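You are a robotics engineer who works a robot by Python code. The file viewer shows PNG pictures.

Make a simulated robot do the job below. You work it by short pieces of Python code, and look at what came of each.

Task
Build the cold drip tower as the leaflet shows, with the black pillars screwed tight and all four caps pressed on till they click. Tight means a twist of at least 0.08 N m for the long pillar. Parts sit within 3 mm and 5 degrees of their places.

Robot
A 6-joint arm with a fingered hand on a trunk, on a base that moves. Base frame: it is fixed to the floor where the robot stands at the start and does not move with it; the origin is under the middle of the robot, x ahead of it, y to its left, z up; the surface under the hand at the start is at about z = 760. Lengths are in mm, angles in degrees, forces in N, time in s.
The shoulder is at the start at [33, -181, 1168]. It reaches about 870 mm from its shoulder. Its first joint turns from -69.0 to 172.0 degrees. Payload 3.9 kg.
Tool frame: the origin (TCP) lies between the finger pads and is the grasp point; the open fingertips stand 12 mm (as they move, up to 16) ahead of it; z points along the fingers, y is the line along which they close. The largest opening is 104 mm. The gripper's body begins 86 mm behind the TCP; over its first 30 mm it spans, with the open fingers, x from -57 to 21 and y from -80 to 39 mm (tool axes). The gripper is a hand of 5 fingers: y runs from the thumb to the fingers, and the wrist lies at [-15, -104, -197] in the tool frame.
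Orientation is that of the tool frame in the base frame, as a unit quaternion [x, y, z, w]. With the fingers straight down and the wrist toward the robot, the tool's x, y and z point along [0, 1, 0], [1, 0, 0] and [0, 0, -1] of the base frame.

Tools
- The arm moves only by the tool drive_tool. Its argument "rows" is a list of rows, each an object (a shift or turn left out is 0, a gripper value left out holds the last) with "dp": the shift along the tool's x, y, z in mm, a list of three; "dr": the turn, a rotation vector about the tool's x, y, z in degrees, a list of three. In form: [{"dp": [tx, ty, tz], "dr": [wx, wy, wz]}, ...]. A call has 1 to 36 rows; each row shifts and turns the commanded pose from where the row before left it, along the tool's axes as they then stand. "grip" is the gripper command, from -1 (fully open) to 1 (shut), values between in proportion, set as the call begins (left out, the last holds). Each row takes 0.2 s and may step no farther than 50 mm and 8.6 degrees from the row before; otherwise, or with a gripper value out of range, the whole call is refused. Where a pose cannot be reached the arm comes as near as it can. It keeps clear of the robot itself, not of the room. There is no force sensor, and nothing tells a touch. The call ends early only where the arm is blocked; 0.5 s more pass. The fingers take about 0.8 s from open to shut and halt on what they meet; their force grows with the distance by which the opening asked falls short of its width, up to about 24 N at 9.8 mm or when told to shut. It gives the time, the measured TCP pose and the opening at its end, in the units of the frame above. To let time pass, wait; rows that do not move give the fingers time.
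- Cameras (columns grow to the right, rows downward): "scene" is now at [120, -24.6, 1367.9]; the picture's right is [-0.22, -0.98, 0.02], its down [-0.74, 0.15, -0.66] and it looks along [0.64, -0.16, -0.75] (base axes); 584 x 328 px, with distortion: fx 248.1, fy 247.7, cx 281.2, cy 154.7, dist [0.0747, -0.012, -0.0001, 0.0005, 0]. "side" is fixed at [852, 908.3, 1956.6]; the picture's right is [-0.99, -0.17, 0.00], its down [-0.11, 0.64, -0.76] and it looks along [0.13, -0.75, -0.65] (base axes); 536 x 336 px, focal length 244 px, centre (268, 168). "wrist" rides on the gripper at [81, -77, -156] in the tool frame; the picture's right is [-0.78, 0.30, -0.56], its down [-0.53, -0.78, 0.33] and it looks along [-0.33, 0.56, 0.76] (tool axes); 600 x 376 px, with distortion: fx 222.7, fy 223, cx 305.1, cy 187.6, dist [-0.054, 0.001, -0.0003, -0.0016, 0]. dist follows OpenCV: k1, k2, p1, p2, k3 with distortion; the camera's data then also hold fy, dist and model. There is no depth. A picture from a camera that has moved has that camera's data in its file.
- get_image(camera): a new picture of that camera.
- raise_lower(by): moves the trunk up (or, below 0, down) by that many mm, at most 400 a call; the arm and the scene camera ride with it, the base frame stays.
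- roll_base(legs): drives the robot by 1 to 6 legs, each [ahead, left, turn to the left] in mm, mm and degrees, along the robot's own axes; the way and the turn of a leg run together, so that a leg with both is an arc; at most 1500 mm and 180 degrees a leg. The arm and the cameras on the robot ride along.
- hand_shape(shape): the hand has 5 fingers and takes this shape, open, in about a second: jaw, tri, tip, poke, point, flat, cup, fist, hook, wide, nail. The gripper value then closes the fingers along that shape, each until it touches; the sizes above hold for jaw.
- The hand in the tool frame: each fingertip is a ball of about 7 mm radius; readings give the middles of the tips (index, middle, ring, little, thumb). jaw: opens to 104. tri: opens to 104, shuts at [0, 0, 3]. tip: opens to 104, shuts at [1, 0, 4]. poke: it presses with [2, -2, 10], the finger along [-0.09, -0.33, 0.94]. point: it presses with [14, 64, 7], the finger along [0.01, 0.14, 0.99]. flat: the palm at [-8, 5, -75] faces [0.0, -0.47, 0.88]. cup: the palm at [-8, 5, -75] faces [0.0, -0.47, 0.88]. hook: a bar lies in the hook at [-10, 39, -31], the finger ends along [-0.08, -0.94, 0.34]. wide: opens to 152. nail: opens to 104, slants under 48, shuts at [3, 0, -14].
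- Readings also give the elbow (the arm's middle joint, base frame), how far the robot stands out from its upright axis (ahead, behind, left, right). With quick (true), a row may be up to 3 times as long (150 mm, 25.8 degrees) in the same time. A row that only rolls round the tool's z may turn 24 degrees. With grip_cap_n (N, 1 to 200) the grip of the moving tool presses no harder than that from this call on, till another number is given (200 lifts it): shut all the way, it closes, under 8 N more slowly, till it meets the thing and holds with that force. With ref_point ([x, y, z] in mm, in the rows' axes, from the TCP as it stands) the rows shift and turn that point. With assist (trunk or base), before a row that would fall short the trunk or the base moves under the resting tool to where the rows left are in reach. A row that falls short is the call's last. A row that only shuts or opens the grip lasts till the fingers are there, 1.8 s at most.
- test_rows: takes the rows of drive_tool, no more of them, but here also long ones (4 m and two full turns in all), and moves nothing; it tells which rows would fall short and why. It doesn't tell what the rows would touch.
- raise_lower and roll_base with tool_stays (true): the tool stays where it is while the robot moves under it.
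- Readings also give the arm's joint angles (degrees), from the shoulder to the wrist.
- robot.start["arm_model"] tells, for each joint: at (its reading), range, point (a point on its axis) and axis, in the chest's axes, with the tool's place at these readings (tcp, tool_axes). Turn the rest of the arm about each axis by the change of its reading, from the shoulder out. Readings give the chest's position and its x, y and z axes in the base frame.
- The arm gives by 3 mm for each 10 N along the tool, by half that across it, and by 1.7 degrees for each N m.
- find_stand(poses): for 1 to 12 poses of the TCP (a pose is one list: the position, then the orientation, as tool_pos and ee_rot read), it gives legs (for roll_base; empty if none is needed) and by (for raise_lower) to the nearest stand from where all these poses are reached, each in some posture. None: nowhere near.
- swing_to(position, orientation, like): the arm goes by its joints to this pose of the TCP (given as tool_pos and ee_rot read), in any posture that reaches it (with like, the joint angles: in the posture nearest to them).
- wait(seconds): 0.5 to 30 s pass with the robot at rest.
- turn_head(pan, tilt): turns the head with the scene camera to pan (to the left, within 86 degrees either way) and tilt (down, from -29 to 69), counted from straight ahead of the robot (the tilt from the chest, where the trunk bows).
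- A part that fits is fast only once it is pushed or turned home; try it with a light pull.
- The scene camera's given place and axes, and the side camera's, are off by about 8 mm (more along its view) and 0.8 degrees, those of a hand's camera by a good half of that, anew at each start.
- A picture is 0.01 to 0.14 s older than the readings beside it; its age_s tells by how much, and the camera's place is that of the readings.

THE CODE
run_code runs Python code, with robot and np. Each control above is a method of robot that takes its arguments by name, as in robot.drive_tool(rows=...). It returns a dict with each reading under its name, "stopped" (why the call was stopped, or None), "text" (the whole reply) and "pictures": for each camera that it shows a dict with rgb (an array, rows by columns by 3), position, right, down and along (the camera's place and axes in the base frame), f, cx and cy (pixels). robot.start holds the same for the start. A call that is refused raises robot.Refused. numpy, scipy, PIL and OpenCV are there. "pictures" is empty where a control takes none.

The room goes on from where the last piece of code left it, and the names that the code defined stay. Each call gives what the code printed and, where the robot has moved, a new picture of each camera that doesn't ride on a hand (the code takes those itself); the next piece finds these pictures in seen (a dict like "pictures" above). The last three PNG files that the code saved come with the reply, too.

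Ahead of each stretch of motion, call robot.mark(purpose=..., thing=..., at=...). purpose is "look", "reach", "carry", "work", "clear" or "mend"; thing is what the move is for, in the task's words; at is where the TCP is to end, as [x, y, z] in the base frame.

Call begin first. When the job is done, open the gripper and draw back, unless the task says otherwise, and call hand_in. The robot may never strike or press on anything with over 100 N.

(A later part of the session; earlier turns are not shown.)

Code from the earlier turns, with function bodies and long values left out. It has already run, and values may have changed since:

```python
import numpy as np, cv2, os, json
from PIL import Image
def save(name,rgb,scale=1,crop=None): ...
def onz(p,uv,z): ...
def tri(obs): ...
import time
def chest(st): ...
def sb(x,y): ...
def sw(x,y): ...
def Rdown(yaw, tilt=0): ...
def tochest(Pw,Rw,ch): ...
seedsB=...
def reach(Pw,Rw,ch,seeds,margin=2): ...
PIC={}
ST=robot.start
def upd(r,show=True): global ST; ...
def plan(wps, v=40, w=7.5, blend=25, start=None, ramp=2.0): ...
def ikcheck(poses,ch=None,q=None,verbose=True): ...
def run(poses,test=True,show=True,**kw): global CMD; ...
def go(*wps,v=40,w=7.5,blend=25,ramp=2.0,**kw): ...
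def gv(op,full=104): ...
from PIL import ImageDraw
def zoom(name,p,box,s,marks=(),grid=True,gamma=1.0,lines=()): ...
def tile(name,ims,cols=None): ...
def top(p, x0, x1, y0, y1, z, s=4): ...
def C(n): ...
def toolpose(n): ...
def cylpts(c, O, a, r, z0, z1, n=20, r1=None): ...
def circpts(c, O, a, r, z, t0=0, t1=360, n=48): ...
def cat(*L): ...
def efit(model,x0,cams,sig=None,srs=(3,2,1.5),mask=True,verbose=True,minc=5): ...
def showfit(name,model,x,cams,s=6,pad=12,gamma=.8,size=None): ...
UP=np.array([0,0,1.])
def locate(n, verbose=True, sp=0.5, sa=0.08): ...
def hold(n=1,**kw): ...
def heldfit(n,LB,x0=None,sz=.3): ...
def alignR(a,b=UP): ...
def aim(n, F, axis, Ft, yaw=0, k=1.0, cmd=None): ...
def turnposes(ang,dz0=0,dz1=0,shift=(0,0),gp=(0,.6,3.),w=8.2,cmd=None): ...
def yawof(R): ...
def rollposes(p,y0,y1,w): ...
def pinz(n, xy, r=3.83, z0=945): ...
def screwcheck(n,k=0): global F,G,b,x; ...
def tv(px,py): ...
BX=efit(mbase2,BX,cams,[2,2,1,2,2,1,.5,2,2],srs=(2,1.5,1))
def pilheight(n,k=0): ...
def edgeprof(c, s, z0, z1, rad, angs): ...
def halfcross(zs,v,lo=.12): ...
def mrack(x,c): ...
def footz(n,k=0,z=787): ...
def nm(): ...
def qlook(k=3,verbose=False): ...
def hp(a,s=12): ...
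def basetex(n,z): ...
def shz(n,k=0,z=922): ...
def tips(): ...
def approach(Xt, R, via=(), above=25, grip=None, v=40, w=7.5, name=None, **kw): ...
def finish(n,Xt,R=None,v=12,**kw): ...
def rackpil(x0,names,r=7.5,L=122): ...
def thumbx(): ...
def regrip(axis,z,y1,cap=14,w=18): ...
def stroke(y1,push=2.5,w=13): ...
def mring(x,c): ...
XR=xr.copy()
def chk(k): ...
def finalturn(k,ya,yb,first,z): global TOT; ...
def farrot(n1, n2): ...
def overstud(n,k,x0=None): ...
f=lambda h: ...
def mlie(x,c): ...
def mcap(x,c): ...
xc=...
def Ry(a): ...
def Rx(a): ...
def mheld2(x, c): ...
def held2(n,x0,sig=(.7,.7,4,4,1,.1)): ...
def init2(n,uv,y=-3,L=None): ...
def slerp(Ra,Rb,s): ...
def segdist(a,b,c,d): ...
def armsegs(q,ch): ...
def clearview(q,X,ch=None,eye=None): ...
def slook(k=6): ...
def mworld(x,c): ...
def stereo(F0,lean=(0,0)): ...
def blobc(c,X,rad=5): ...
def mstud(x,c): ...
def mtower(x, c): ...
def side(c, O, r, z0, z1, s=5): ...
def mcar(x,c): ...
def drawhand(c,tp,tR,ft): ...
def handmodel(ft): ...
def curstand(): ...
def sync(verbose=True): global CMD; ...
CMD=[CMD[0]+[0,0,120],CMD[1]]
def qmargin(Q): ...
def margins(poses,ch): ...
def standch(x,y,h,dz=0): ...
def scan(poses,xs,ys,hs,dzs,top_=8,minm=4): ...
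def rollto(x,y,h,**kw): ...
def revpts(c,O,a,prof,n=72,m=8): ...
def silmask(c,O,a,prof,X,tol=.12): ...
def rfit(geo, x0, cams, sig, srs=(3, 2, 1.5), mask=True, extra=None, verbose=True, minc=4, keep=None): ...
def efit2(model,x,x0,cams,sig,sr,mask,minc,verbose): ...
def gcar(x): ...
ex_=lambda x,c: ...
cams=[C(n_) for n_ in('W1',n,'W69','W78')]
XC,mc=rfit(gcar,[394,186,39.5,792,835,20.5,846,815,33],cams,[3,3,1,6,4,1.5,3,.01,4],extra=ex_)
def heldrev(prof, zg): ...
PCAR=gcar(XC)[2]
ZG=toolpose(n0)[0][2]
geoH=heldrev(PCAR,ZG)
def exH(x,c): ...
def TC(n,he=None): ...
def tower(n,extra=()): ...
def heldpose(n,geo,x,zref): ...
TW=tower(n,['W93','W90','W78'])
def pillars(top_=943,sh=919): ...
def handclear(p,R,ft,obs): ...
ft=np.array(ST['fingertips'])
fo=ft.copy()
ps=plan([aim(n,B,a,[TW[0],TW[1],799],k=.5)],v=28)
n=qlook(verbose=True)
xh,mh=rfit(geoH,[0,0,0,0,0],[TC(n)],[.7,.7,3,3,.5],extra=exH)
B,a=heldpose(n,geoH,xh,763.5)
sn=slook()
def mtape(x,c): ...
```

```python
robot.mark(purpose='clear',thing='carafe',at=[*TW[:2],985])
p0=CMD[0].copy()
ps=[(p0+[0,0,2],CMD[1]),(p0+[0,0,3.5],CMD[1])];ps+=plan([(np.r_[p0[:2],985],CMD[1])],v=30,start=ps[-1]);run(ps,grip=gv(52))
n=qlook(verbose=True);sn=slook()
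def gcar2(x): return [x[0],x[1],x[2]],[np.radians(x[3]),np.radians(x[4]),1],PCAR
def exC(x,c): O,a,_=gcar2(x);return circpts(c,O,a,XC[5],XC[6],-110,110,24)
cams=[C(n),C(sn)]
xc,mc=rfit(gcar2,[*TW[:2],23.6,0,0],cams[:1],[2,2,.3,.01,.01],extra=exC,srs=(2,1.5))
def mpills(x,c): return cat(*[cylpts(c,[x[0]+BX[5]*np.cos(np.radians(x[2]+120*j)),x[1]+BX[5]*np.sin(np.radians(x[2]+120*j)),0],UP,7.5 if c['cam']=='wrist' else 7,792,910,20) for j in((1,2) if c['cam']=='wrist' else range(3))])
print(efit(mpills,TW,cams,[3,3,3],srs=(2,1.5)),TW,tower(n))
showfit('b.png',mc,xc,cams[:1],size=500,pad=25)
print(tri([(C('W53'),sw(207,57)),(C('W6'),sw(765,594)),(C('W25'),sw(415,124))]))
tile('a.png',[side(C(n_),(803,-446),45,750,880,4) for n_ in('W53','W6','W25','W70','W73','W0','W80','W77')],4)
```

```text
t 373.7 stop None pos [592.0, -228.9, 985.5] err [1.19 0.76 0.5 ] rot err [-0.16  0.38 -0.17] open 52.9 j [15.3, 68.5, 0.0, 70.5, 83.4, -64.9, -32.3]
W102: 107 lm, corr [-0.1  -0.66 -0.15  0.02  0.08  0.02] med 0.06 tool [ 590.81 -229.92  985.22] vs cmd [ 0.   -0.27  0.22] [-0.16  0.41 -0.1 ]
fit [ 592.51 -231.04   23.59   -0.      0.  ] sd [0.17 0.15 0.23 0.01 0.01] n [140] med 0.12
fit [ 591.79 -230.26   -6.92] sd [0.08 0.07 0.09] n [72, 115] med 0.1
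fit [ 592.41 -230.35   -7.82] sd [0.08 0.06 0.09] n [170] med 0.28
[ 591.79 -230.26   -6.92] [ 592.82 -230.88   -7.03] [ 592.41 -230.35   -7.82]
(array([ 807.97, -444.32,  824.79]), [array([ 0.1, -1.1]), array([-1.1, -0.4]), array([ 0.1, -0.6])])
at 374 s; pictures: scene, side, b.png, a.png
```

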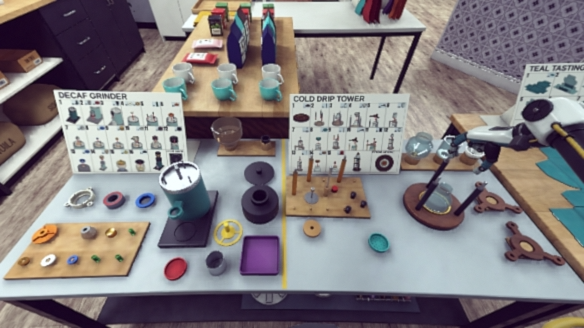

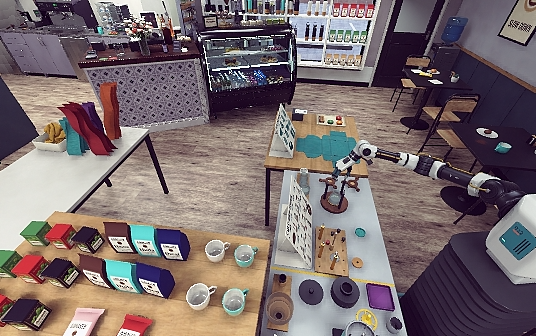

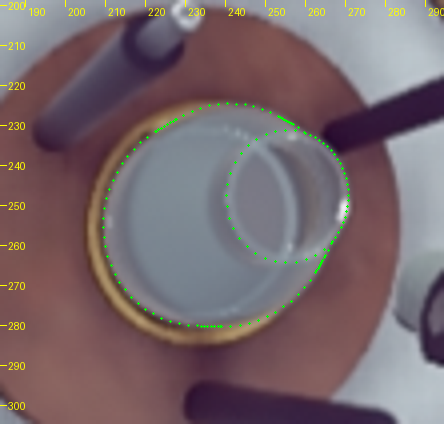

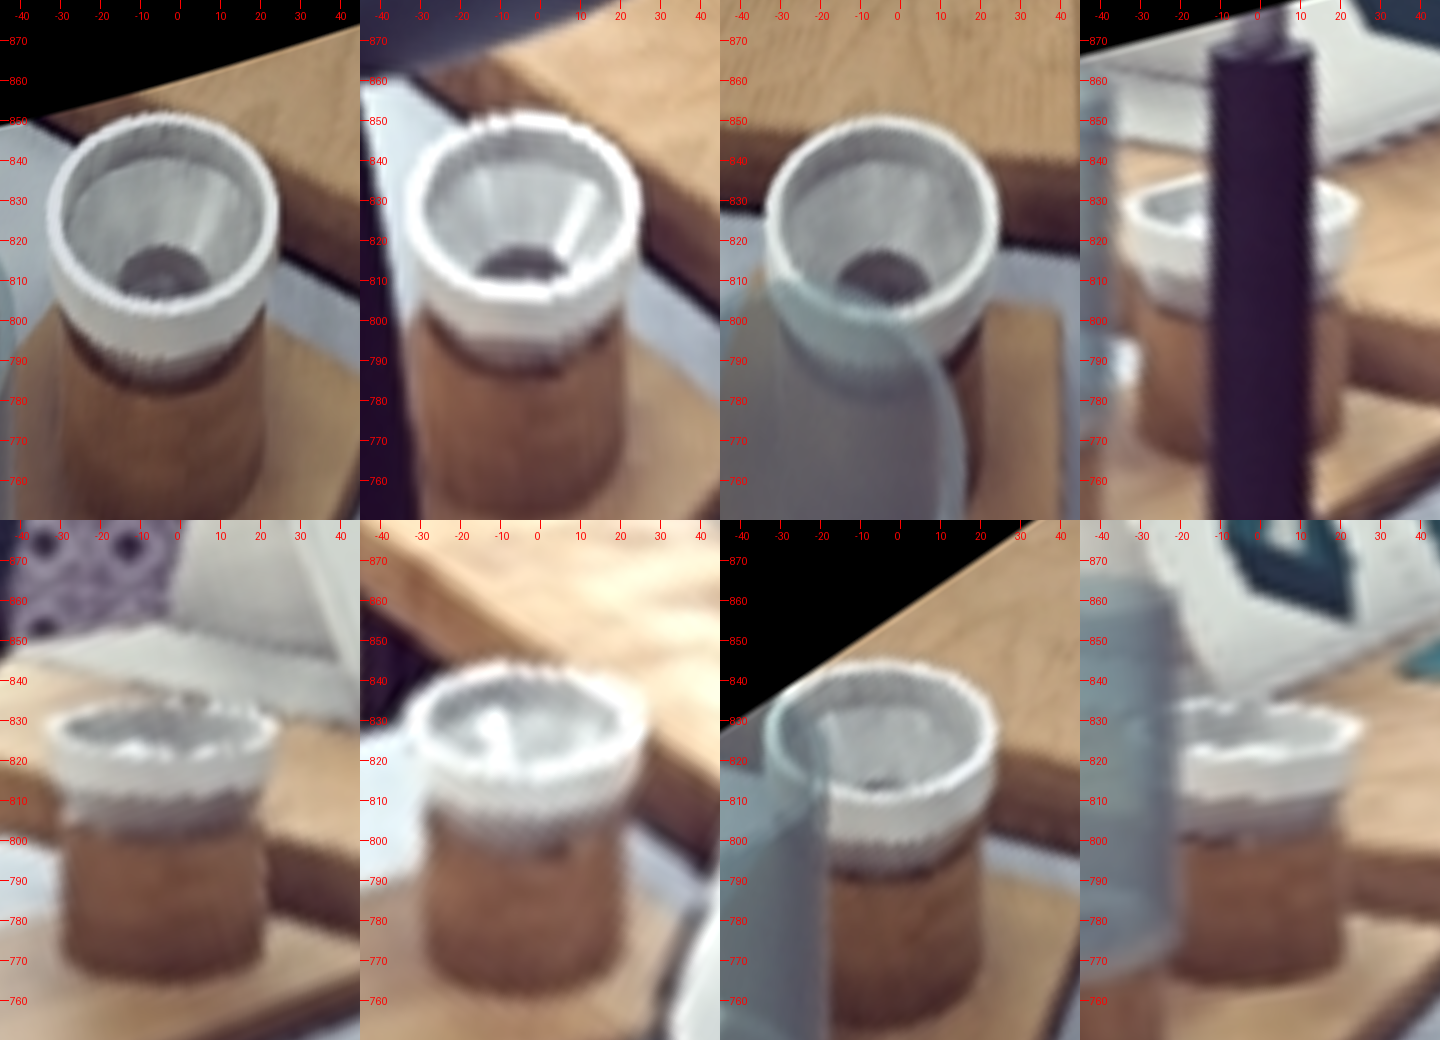

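```python
TW=np.array([592.4,-230.6,-7.0]);XR[:2]=TW[:2];CARX=np.array([592.5,-231.0])
def gfun(x): return [x[0],x[1],0],UP,[(x[4],x[5]),(x[3],x[2])]
def mfun(x,c):
    O=[x[0],x[1],0];return cat(circpts(c,O,UP,x[2],x[3],75,285,30),circpts(c,O,UP,x[2]-2.6,x[3],120,240,10),circpts(c,O,UP,x[5],x[4],-70,70,16))
cams=[C(n_) for n_ in('W53','W6','W73','W0','W58','W47')]
XF=efit(mfun,[808,-443,29,826,815,27.5],cams[:5],[3,3,1,3,3,1.5],srs=(2,1.5,1));showfit('a.png',mfun,XF,cams[:3],size=400,pad=8)
print(tri([(C('W11'),sw(415,175)),(C('W0'),sw(737,190)),(C('S0'),sb(396,105))]))
tile('b.png',[side(C(n_),(808,-336),45,750,920,4) for n_ in('W11','W53','W70','W73','W0','W80','W77','S2')],4)
# table's front edge, robot column
for n_,uv in(('W96',(172,180)),('W96',(193,330)),('W0',(100,239)),('W0',(350,336)),('W53',(361,300))): print(n_,onz(C(n_),uv,761))
print('column',[onz(C('W96'),uv,z) for uv in((0,100),(40,150),(80,205)) for z in(761,)])
```

```text
fit [ 806.26 -442.84   28.9   829.99  819.19   28.22] sd [0.22 0.3  0.08 0.32 0.34 0.2 ] n [56, 38, 0, 53, 53] med 0.29
(array([ 809.03, -345.85,  865.22]), [array([-3.4,  3.1]), array([ 4.7, -1.8]), array([-0.2,  2.2])])
W96 [307.07 275.89 761.  ]
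W96 [317.35 116.97 761.  ]
W0 [ 321.73 -102.25  761.  ]
W0 [ 336.73 -503.15  761.  ]
W53 [ 329.6  -257.24  761.  ]
column [array([159.61, 354.32, 761.  ]), array([195.61, 304.36, 761.  ]), array([228.67, 250.07, 761.  ])]
at 374 s; pictures: a.png, b.png
```

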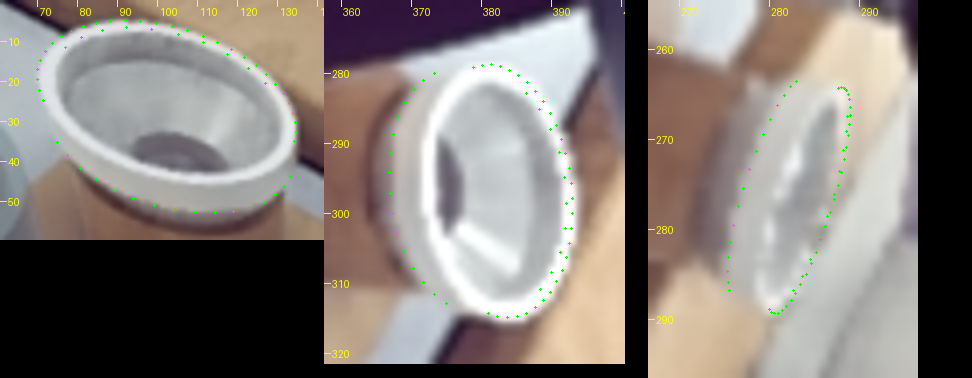

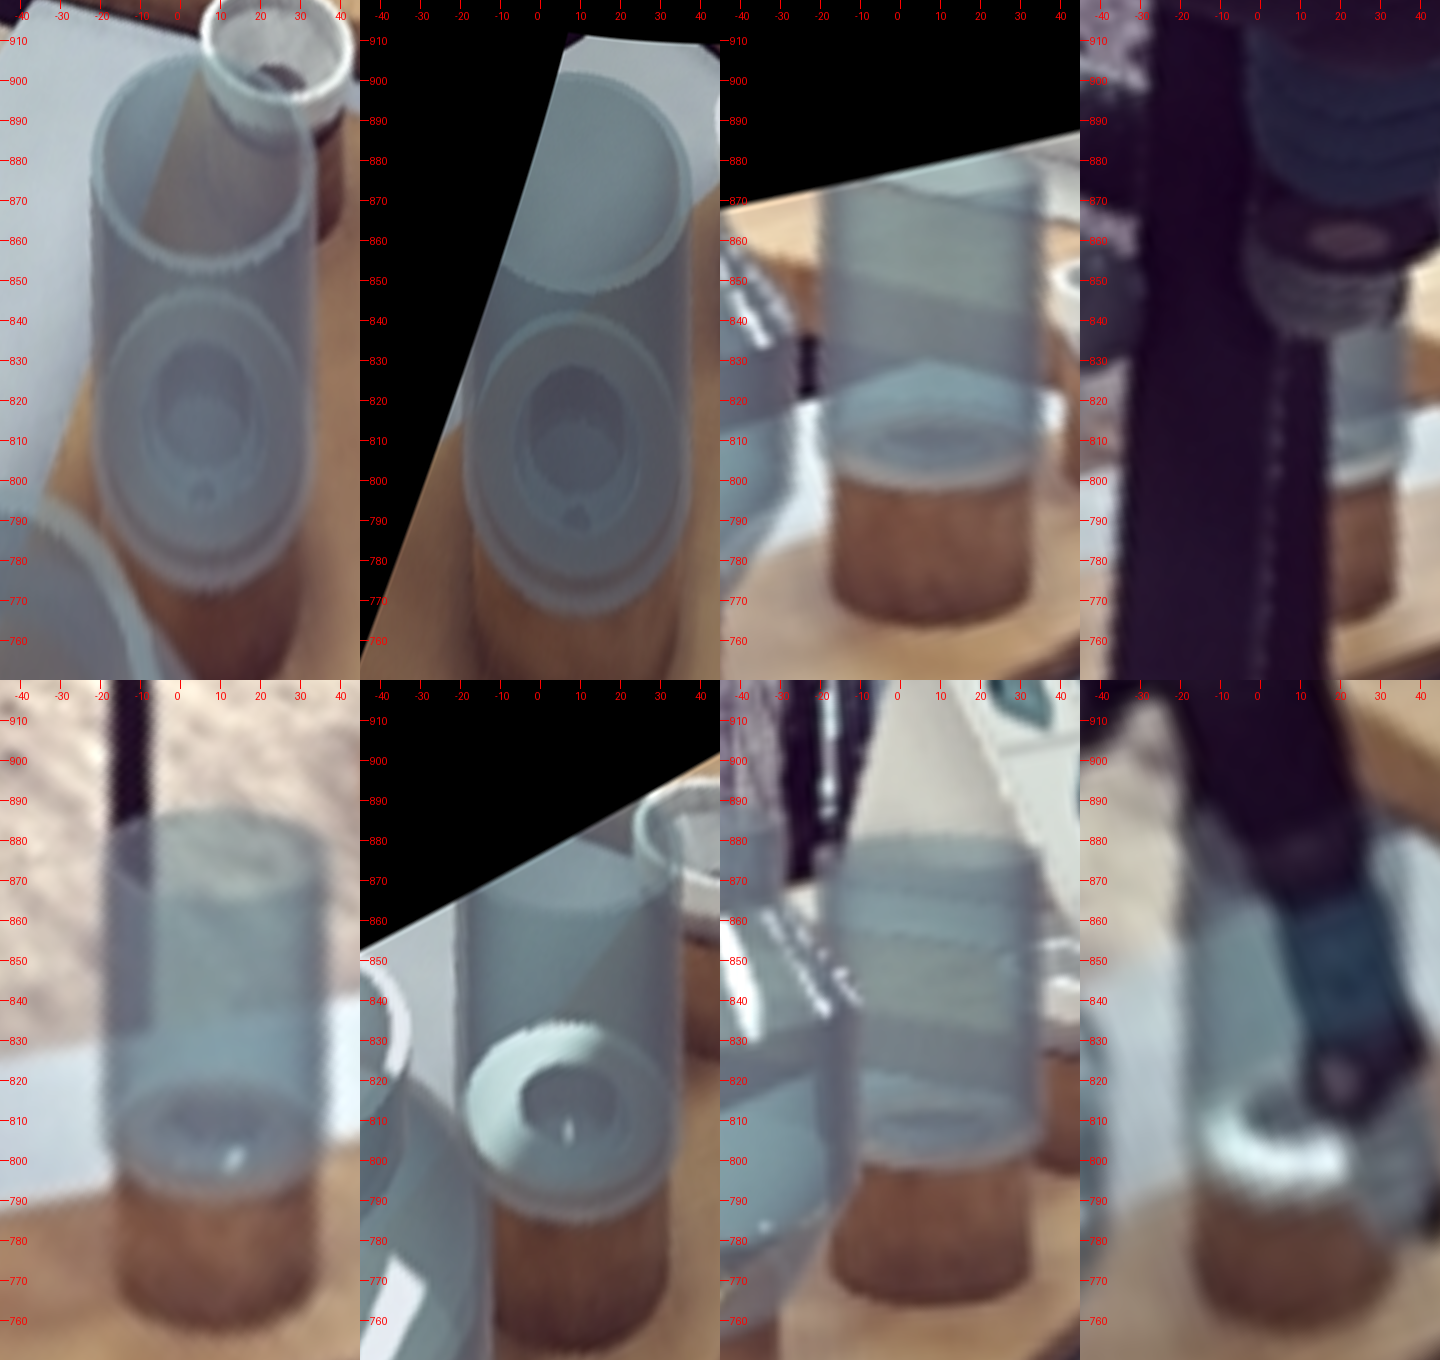

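```python
def topim(n_,cx,cy,h,z,s):
    im=Image.fromarray(top(C(n_),cx-h,cx+h,cy-h,cy+h,z,s));dr=ImageDraw.Draw(im)
    for v in range(-(h//20)*20,h+1,20):
        dr.line([(h+v)*s,0,(h+v)*s,8],fill=(255,0,0));dr.text(((h+v)*s-8,10),str(cy-v),fill=(255,0,0));dr.line([0,(h+v)*s,8,(h+v)*s],fill=(255,0,0));dr.text((10,(h+v)*s-5),str(cx-v),fill=(255,0,0))
    return im
tile('a.png',[topim(n_,605,-425,95,783,3) for n_ in('W99','W53','W102')]+[topim(n_,465,-425,95,783,3) for n_ in('W70','W53','S13')],3)
tile('b.png',[zoom(None,PIC['W70'],(420,60,600,200),6),zoom(None,PIC['W77'],(250,150,330,260),7)])
```

```text
at 374 s; pictures: a.png
```

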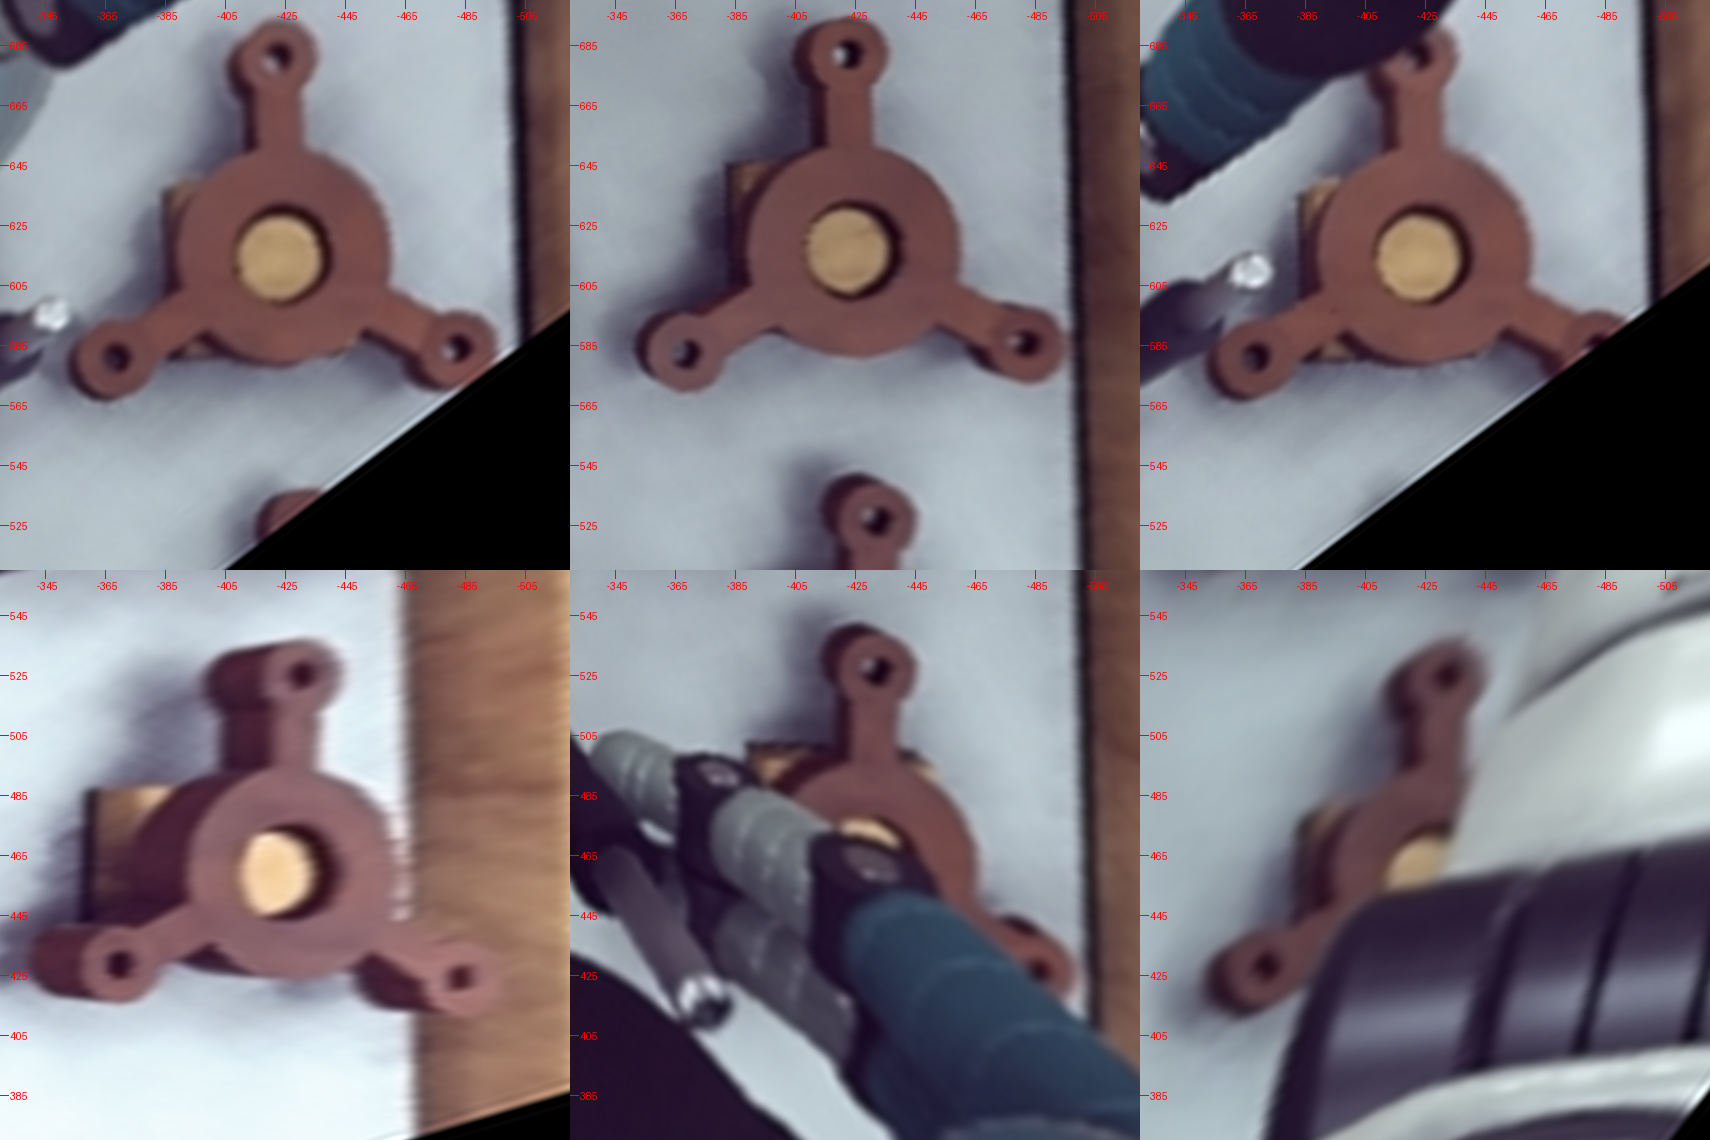

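```python
def scan2(groups,xs,ys,hs,dzs,top_=10):
    # groups: list of (name, positions, yaw options); a stand's margin is the worst group's best yaw
    S_=[(x,y,h,dz) for x in xs for y in ys for h in hs for dz in dzs];Pw=[];Rw=[];ix=[]
    for gi,(nm_,pp,yy_) in enumerate(groups):
        for yi,yw in enumerate(yy_):
            for p in pp: Pw.append(p);Rw.append(Rdown(yw));ix.append((gi,yi))
    Pw=np.array(Pw,float);Rw=np.array(Rw);ix=np.array(ix);Pc=[];Rc=[]
    for s in S_:
        a,b_=tochest(Pw,Rw,standch(*s));Pc.append(a);Rc.append(b_)
    Q=reach(np.vstack(Pc),np.vstack(Rc),(np.zeros(3),np.eye(3)),seedsB[:2],0);M=qmargin(Q).reshape(len(S_),-1);res=[]
    for si,s in enumerate(S_):
        r=[]
        for gi,(nm_,pp,yy_) in enumerate(groups):
            m=[M[si][(ix[:,0]==gi)&(ix[:,1]==yi)].min() for yi in range(len(yy_))];r.append((round(max(m)),yy_[int(np.argmax(m))]))
        res.append((min(a for a,_ in r),sum(a>3 for a,_ in r),s,r))
    res.sort(key=lambda t:(-t[1],-t[0]))
    for t in res[:top_]: print(t)
T_=TW[:2]
G=[('fpick',[(806,-443,828),(806,-443,885)],[-40,-10]),('fplace',[(*T_,893),(*T_,1000)],[26]),('ppick',[(616,-424,783),(616,-424,830)],[37,-35]),('pplace',[(*T_,927),(*T_,965)],[29,-43]),('bpick',[(803,-342,870),(803,-342,925)],[-30,0]),('bplace',[(*T_,995),(*T_,1040)],[-60,-30,30,70])]
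t=time.time();scan2(G,[25],[-250,-180,-110,-40],[0,15,30,45],[-180,-120,-60,0]);print(time.time()-t)
```

```text
(12, 6, (25, -250, 30, 0), [(26, -10), (16, 26), (46, 37), (19, 29), (41, 0), (12, 70)])
(12, 6, (25, -180, 30, 0), [(12, -10), (20, 26), (50, 37), (26, 29), (44, 0), (25, 70)])
(11, 6, (25, -180, 30, -60), [(48, -10), (11, 26), (29, -35), (18, 29), (41, 0), (22, 70)])
(5, 6, (25, -250, 30, -60), [(46, -10), (5, 26), (36, 37), (11, 29), (40, 0), (6, 70)])
(2, 5, (25, -180, 30, -120), [(40, -10), (2, 26), (25, -35), (11, 29), (31, 0), (16, 70)])
(-1, 5, (25, -250, 45, 0), [(53, -10), (16, 26), (34, -35), (19, 29), (48, 0), (-1, -60)])
(-1, 5, (25, -110, 30, 0), [(-1, -40), (20, 26), (46, -35), (23, 29), (42, 0), (30, 70)])
(-1, 5, (25, -40, 15, -120), [(-1, -40), (9, 26), (53, 37), (15, 29), (41, 0), (5, 30)])
(-1, 4, (25, -250, 15, -120), [(35, -10), (2, 26), (30, 37), (6, 29), (27, 0), (-1, -60)])
(-1, 4, (25, -250, 15, -60), [(-1, -40), (2, 26), (34, 37), (4, 29), (26, 0), (5, 30)])
0.80198073387146
at 374 s; pictures: none, as the robot has not moved
```

```python
robot.mark(purpose='reach',thing='funnel',at=[806,-443,828])
rollto(22,-215,30);print(CMD[0],yawof(CMD[1]))
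nA=qlook(verbose=True)
for yw in(-25,-10,5): print(yw,margins([((806,-443,828),Rdown(yw)),((806,-443,885),Rdown(yw)),((770,-420,960),Rdown(yw))],chest(ST))[0])
save('w.png',PIC[nA]['rgb'],2)
```

```text
stand [18.7, -206.2, 29.8] stop None tool [715.6, -541.2, 985.8] open 52.9
[ 715.75 -541.4   984.99] 40.86557573716526
W103: 22 lm, corr [-0.64  0.17  0.16  0.04  0.07  0.1 ] med 0.33 tool [ 715.67 -541.32  985.36] vs cmd [-0.08  0.07  0.37] [-0.03  0.07  0.11]
-25 [-1.   35.36 37.24]
-10 [-1.   39.97 41.43]
5 [-1.   38.87 44.8 ]
at 378 s; pictures: scene, side, w.png
```

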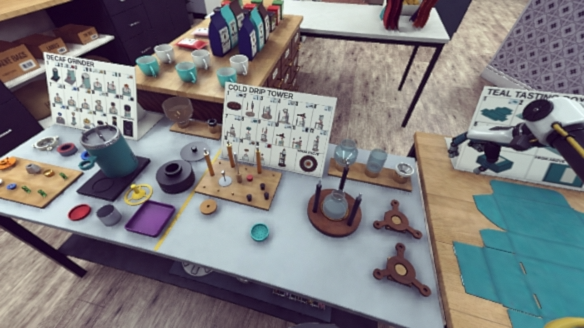

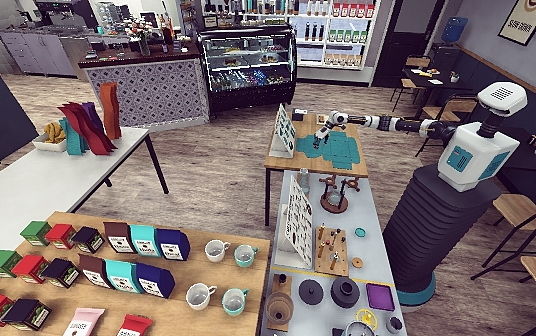

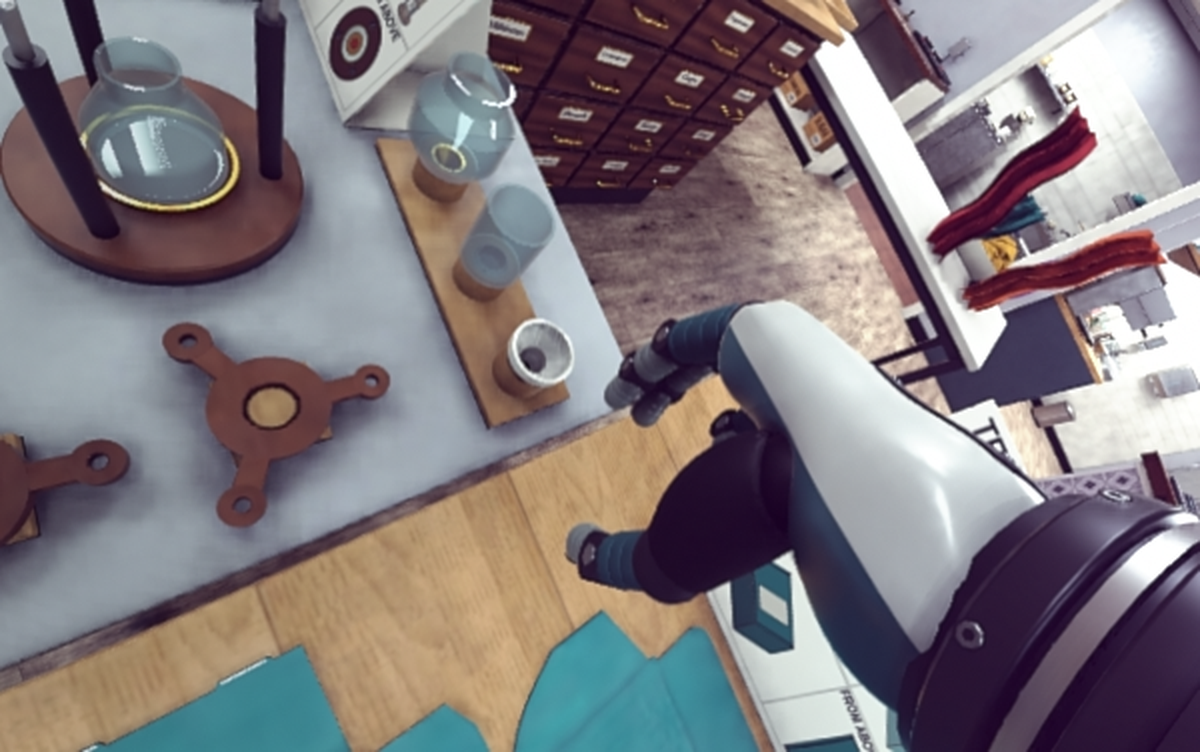

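```python
s=curstand();scan2(G,[s[0]],[s[1]],[s[2]],[-20,-35,-50])
r=upd(robot.raise_lower(by=-35),False);sync(False);print(CMD[0],r['chest position'])
XF=efit(mfun,XF,[C(n_) for n_ in('W53','W6','W0','W58',nA)],[3,3,1,3,3,1.5],srs=(2,1.5,1))
R=Rdown(-10);g=np.array([XF[0],XF[1],(XF[3]+XF[4])/2+3.5])
n=approach(g,R,via=[(g+[-10,-10,70],Rdown(-5))],above=28,grip=gv(76))
cams=[C(n_) for n_ in('W53',nA,n)]
XF=efit(mfun,XF,cams,[3,3,1,3,3,1.5],srs=(2,1.5,1),mask=False);showfit('a.png',mfun,XF,cams,size=550,pad=18)
```

```text
(14, 6, (18.7, -206.2, 29.8, -20), [(30, -10), (14, 26), (46, 37), (21, 29), (47, 0), (17, 70)])
(12, 6, (18.7, -206.2, 29.8, -35), [(38, -10), (12, 26), (43, 37), (18, 29), (45, 0), (16, 70)])
(9, 6, (18.7, -206.2, 29.8, -50), [(43, -10), (9, 26), (41, 37), (16, 29), (43, 0), (15, 70)])
[ 715.75 -541.4   949.99] [4.0, -221.9, 1257.6]
fit [ 807.26 -444.29   29.11  828.4   818.21   28.76] sd [0.09 0.1  0.06 0.14 0.26 0.18] n [55, 37, 55, 53, 47] med 0.28
ik worst 0.04 margin 42.7 end [ 42.  32.  45.  11. -55.  21.]
t 381.8 stop None pos [806.9, -442.4, 854.0] err [-0.36  1.89 -0.81] rot err [ 0.07 -0.09 -0.14] open 75.9 j [40.8, 32.7, 0.0, 47.5, 11.3, -56.5, 22.5]
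W104: 0 lm, corr [0. 0. 0. 0. 0. 0.] tool [ 806.38 -442.19  855.06] vs cmd [-0.88  2.1   0.25] [ 0.09 -0.1  -0.09]
fit [ 806.49 -443.83   28.82  828.67  819.14   29.02] sd [0.09 0.1  0.08 0.19 0.29 0.15] n [55, 53, 56] med 0.28
at 382 s; pictures: scene, side, a.png
```

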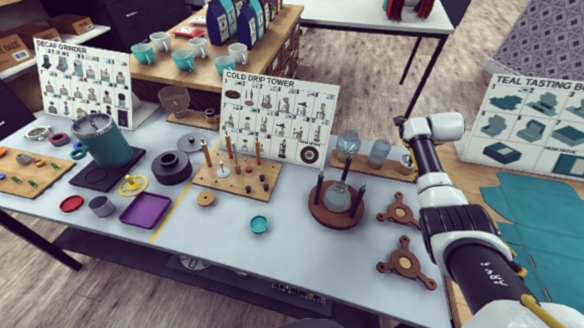

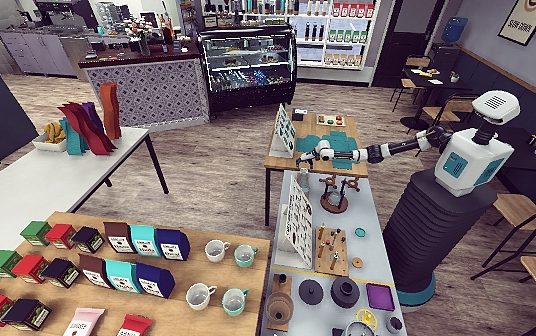

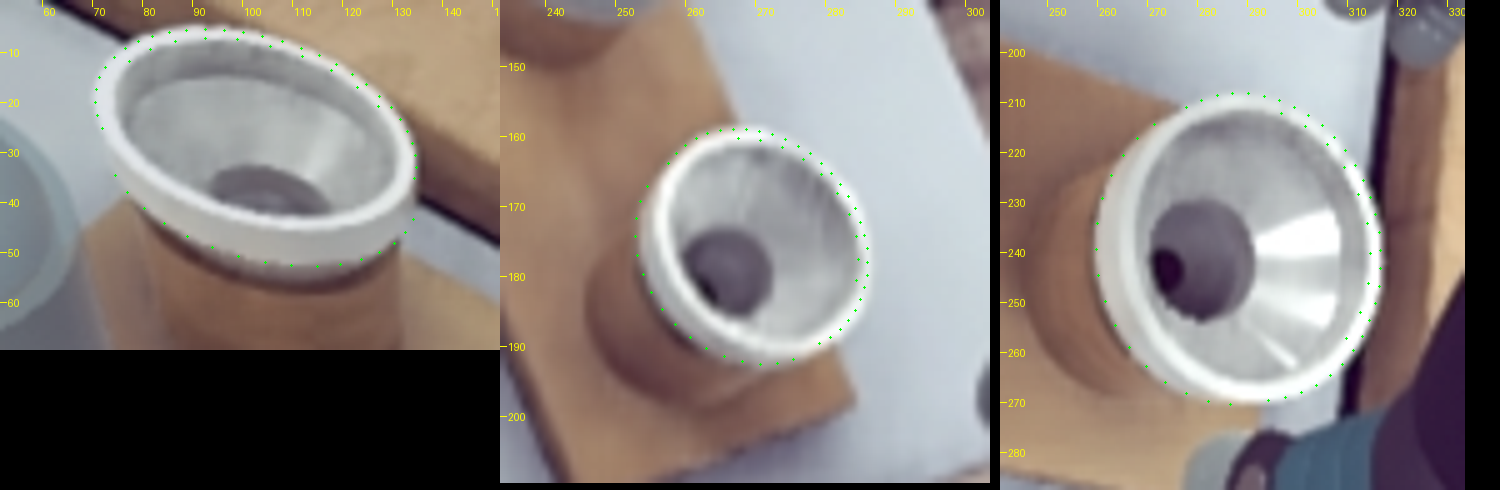

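```python
xf=efit(mfun,XF,[C(n)],[3,3,.01,.01,.01,.01],srs=(1.5,1),mask=False)
g=np.array([xf[0],xf[1],826.9])-R@np.array([0,.2,0])
finish(n,g,v=12,grip=gv(70))
hold(1,grip=1,grip_cap_n=8);print(tips());assert ST['opening']>48
n0=qlook(verbose=True);ZG=toolpose(n0)[0][2]
robot.mark(purpose='carry',thing='funnel',at=[*TW[:2],893])
go((CMD[0]+[0,0,70],CMD[1]),v=22);print(tips());assert ST['opening']>48
n=qlook(verbose=True);sn=slook()
def funH(x,c):
    a=np.array([np.radians(x[2]),np.radians(x[3]),-1.]);a/=np.linalg.norm(a);O=np.array([x[0],x[1],x[4]])-a*ZG
    return cat(circpts(c,O,a,XF[2],XF[3],0,360,48),circpts(c,O,a,XF[2]-2.8,XF[3],0,360,36),circpts(c,O,a,XF[5],XF[4],-60,45,14))
for n_ in(n0,n): xh=efit(funH,[0,0,0,0,0],[TC(n_)],[1.5,1.5,4,4,1],srs=(2,1.5,1),mask=False)
showfit('a.png',funH,xh,[TC(n)],size=600,pad=30)
zoom('b.png',PIC[sn],(375,120,445,190),10);
```

```text
fit [ 806.24 -443.72   28.82  828.67  819.14   29.01] sd [0.07 0.07 0.01 0.01 0.01 0.01] n [56] med 0.12
t 383.6 stop None pos [805.7, -446.1, 826.6] err [-1.23 -0.32 -0.05] rot err [ 0.07 -0.09 -0.14] open 69.6 j [41.7, 31.7, 0.0, 41.1, 10.8, -50.9, 21.6]
t 385.0 stop None pos [805.7, -445.9, 826.5] err [-1.23 -0.12 -0.15] rot err [ 0.07 -0.09 -0.14] open 51.6 j [41.7, 31.7, 0.0, 41.1, 10.8, -50.9, 21.6]
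[[8.4, 33.0, 4.3], [-9.7, 31.7, 4.1], [0.4, -35.6, 2.6]]
W105: 0 lm, corr [0. 0. 0. 0. 0. 0.] tool [ 805.36 -445.52  827.59] vs cmd [-1.57  0.26  0.94] [-0.   -0.07 -0.06]
t 386.5 stop None pos [806.9, -444.8, 895.5] err [-0.03  0.98 -1.15] rot err [ 0.07 -0.09 -0.14] open 50.4 j [40.4, 35.1, 0.0, 55.0, 13.2, -63.7, 22.7]
[[9.6, 32.0, 4.0], [-9.7, 31.7, 4.1], [-0.3, -33.9, 3.5]]
W106: 3 lm, corr [ 0.64  0.31 -0.31  0.06 -0.08  0.07] med 0.41 tool [ 806.93 -446.    896.99] vs cmd [ 0.   -0.22  0.35] [ 0.08 -0.13 -0.08]
fit [ 1.19 -0.18  0.28 -0.37  0.26] sd [0.16 0.15 0.3  0.3  0.31] n [95] med 0.19
fit [ 1.51 -0.44 -0.04 -0.34  0.12] sd [0.15 0.16 0.3  0.31 0.32] n [88] med 0.15
at 387 s; pictures: scene, side, a.png, b.png
```

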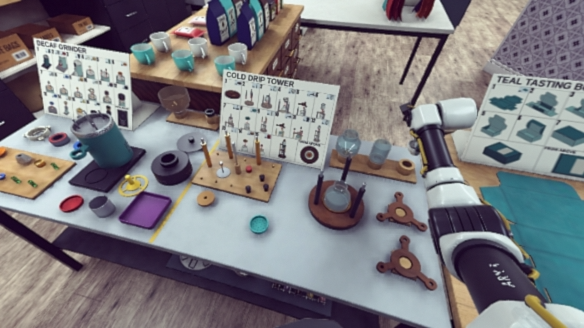

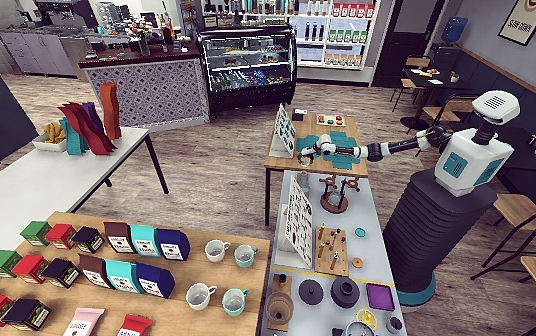

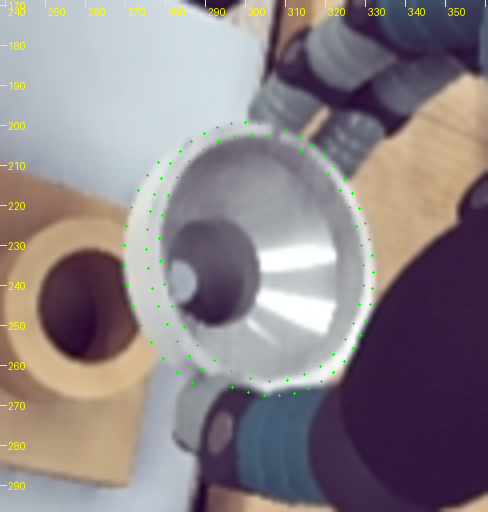

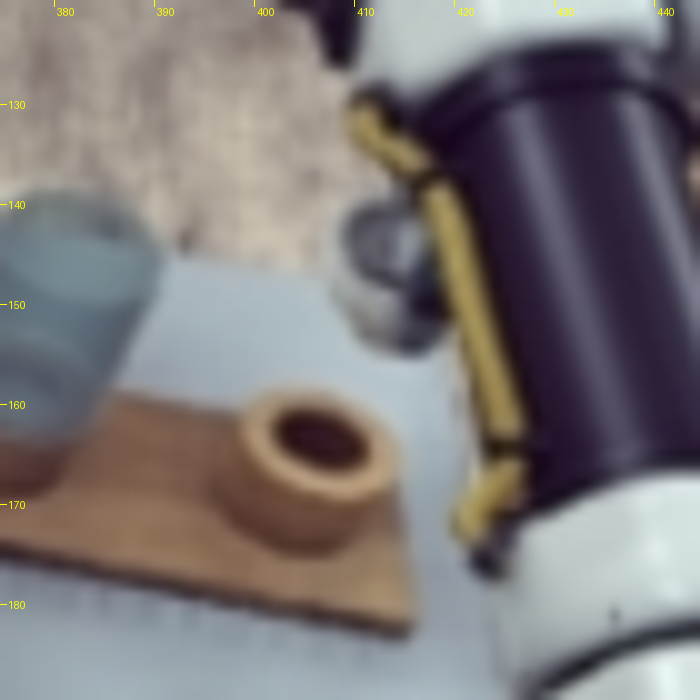

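```python
R1=Rdown(27);cen=np.r_[CARX,0]-R1@np.array([xh[0],xh[1],0])
wp=[(np.array([750,-410,985.]),Rdown(0)),(np.array([660,-320,1005.]),Rdown(18)),(cen+[0,0,1003],R1),(cen+[0,0,932],R1)]
ps=plan(wp,v=30,w=6,blend=14);wv,mm=ikcheck(ps);assert wv<.5
print(handclear(cen+[0,0,893],R1,np.array(ST['fingertips'])+np.array([[0,7,0],[0,7,0],[0,0,0],[0,0,0],[0,-7,0]]),pillars()))
run(ps);print(tips());assert ST['opening']>48
def fpose(n,x0):
    x=efit(funH,x0,[TC(n)],[1.5,1.5,4,4,.5],srs=(2,1.5,1),mask=False);tp,tR=toolpose(n)
    a=np.array([np.radians(x[2]),np.radians(x[3]),-1.]);a/=np.linalg.norm(a);Pn=tp+tR@(np.array([x[0],x[1],x[4]])+a*(800-ZG));print('stem',Pn,'lean',np.degrees((tR@a)[:2]));return x,Pn,tR@a
n=qlook(verbose=True);xh,B,a=fpose(n,xh);sn=slook()
print(efit(mpills,TW,[C(n)],[3,3,3],srs=(2,1.5)))
tile('a.png',[zoom(None,PIC[n],(190,160,370,320),5),zoom(None,PIC[sn],(300,140,380,230),9)])
```

```text
ik worst 0.02 margin 13.3 end [ 15.  19. 116.  16. -91.  11.]
(np.float64(10.833585081624538), 4)
t 391.0 stop None pos [593.9, -231.4, 932.4] err [0.32 0.75 0.4 ] rot err [ 0.04 -0.16 -0.09] open 50.5 j [14.9, 19.1, 0.0, 116.5, 15.5, -91.8, 10.6]
[[9.6, 32.0, 4.0], [-9.7, 31.7, 4.1], [-0.3, -33.9, 3.5]]
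W107: 87 lm, corr [ 0.43 -0.74  0.34 -0.03 -0.05  0.01] med 0.06 tool [ 593.28 -232.9   932.5 ] vs cmd [-0.3  -0.75  0.5 ] [-0.1  -0.11 -0.04]
fit [ 1.59 -0.37  0.02 -0.2   0.14] sd [0.14 0.14 0.29 0.3  0.28] n [93] med 0.19
stem [ 592.37 -231.65  904.78] lean [-0.3   0.02]
fit [ 591.31 -230.51   -5.04] sd [0.21 0.06 0.38] n [60] med 0.14
[ 591.31 -230.51   -5.04]
at 391 s; pictures: scene, side, a.png
```

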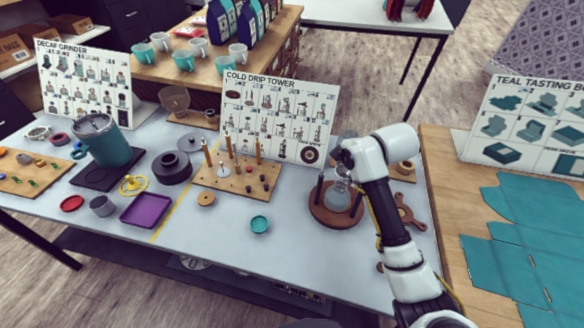

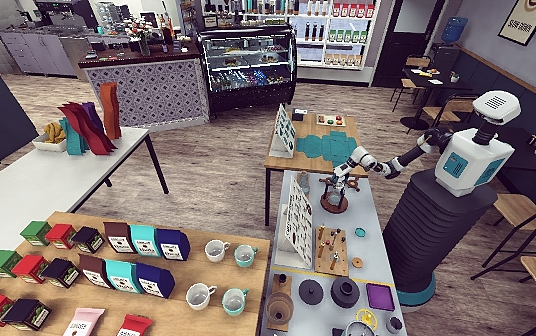

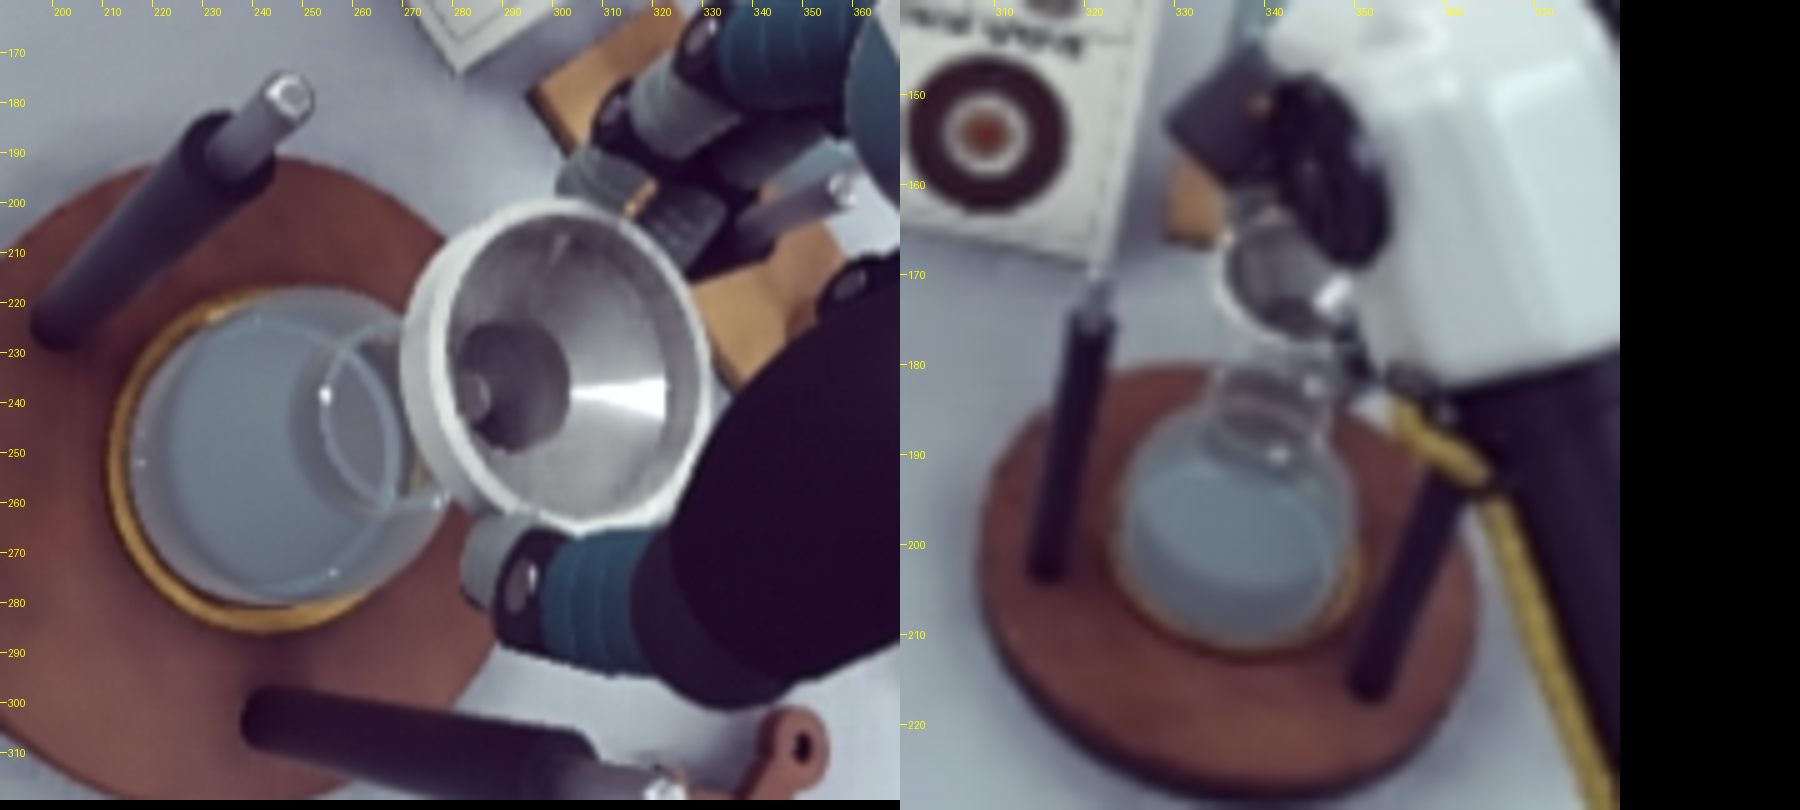

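```python
def mhold(x,c): O=[x[0],x[1],0];return cat(circpts(c,O,UP,x[2],x[4],-100,100,24) if c['cam']=='wrist' else circpts(c,O,UP,x[2],x[4],0,360,24),circpts(c,O,UP,x[3],x[4],-100,100,20))
xo=efit(mhold,[806.3,-443.8,25.5,16,803],[C('W106')],[.4,.4,1,2,4],srs=(3,2,1.5),mask=False);showfit('b.png',mhold,xo,[C('W106')],size=400)
def mneck(x,c): O=[x[0],x[1],0];return cat(circpts(c,O,UP,20.4,869.5,-75,75,20),circpts(c,O,UP,39.07,817.2,70,110,5),circpts(c,O,UP,39.07,817.2,-110,-70,5),circpts(c,O,UP,39.07,791,-50,50,12))
xn=efit(mneck,CARX,[C(n)],[2,2],srs=(1.5,1))
zs=ZG+869.5-xo[4];print('seat TCP z if it sits on a shoulder',zs)
d=np.r_[(xn+CARX)/2-B[:2],0];tz=toolpose(n)[0][2]
go((CMD[0]+d+[0,0,-12],CMD[1]),(CMD[0]+d+[0,0,zs-.5-tz],CMD[1]),v=9,blend=3)
n=qlook(verbose=True);xh,B,a=fpose(n,xh)
zoom('a.png',PIC[n],(190,160,370,320),5);
```

```text
fit [ 807.3  -443.28   25.72   16.29  807.92] sd [0.22 0.33 0.12 0.11 0.9 ] n [44] med 0.07
fit [ 592.28 -230.86] sd [0.08 0.11] n [37] med 0.13
seat TCP z if it sits on a shoulder 889.164321757655
t 392.6 stop None pos [594.3, -231.5, 890.1] err [ 0.7  -0.08  1.94] rot err [ 0.1  -0.06 -0.09] open 50.2 j [11.4, 17.3, 0.0, 112.4, 13.5, -84.5, 9.0]
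W108: 65 lm, corr [-0.41 -0.41  0.2  -0.02  0.06 -0.  ] med 0.06 tool [ 593.85 -232.19  890.16] vs cmd [ 0.25 -0.77  2.  ] [-0.04 -0.07 -0.03]
fit [ 1.49 -0.32 -0.09 -0.31  0.12] sd [0.14 0.14 0.28 0.3  0.28] n [91] med 0.16
stem [ 593.03 -230.92  862.45] lean [-0.31 -0.18]
at 393 s; pictures: scene, side, b.png, a.png
```

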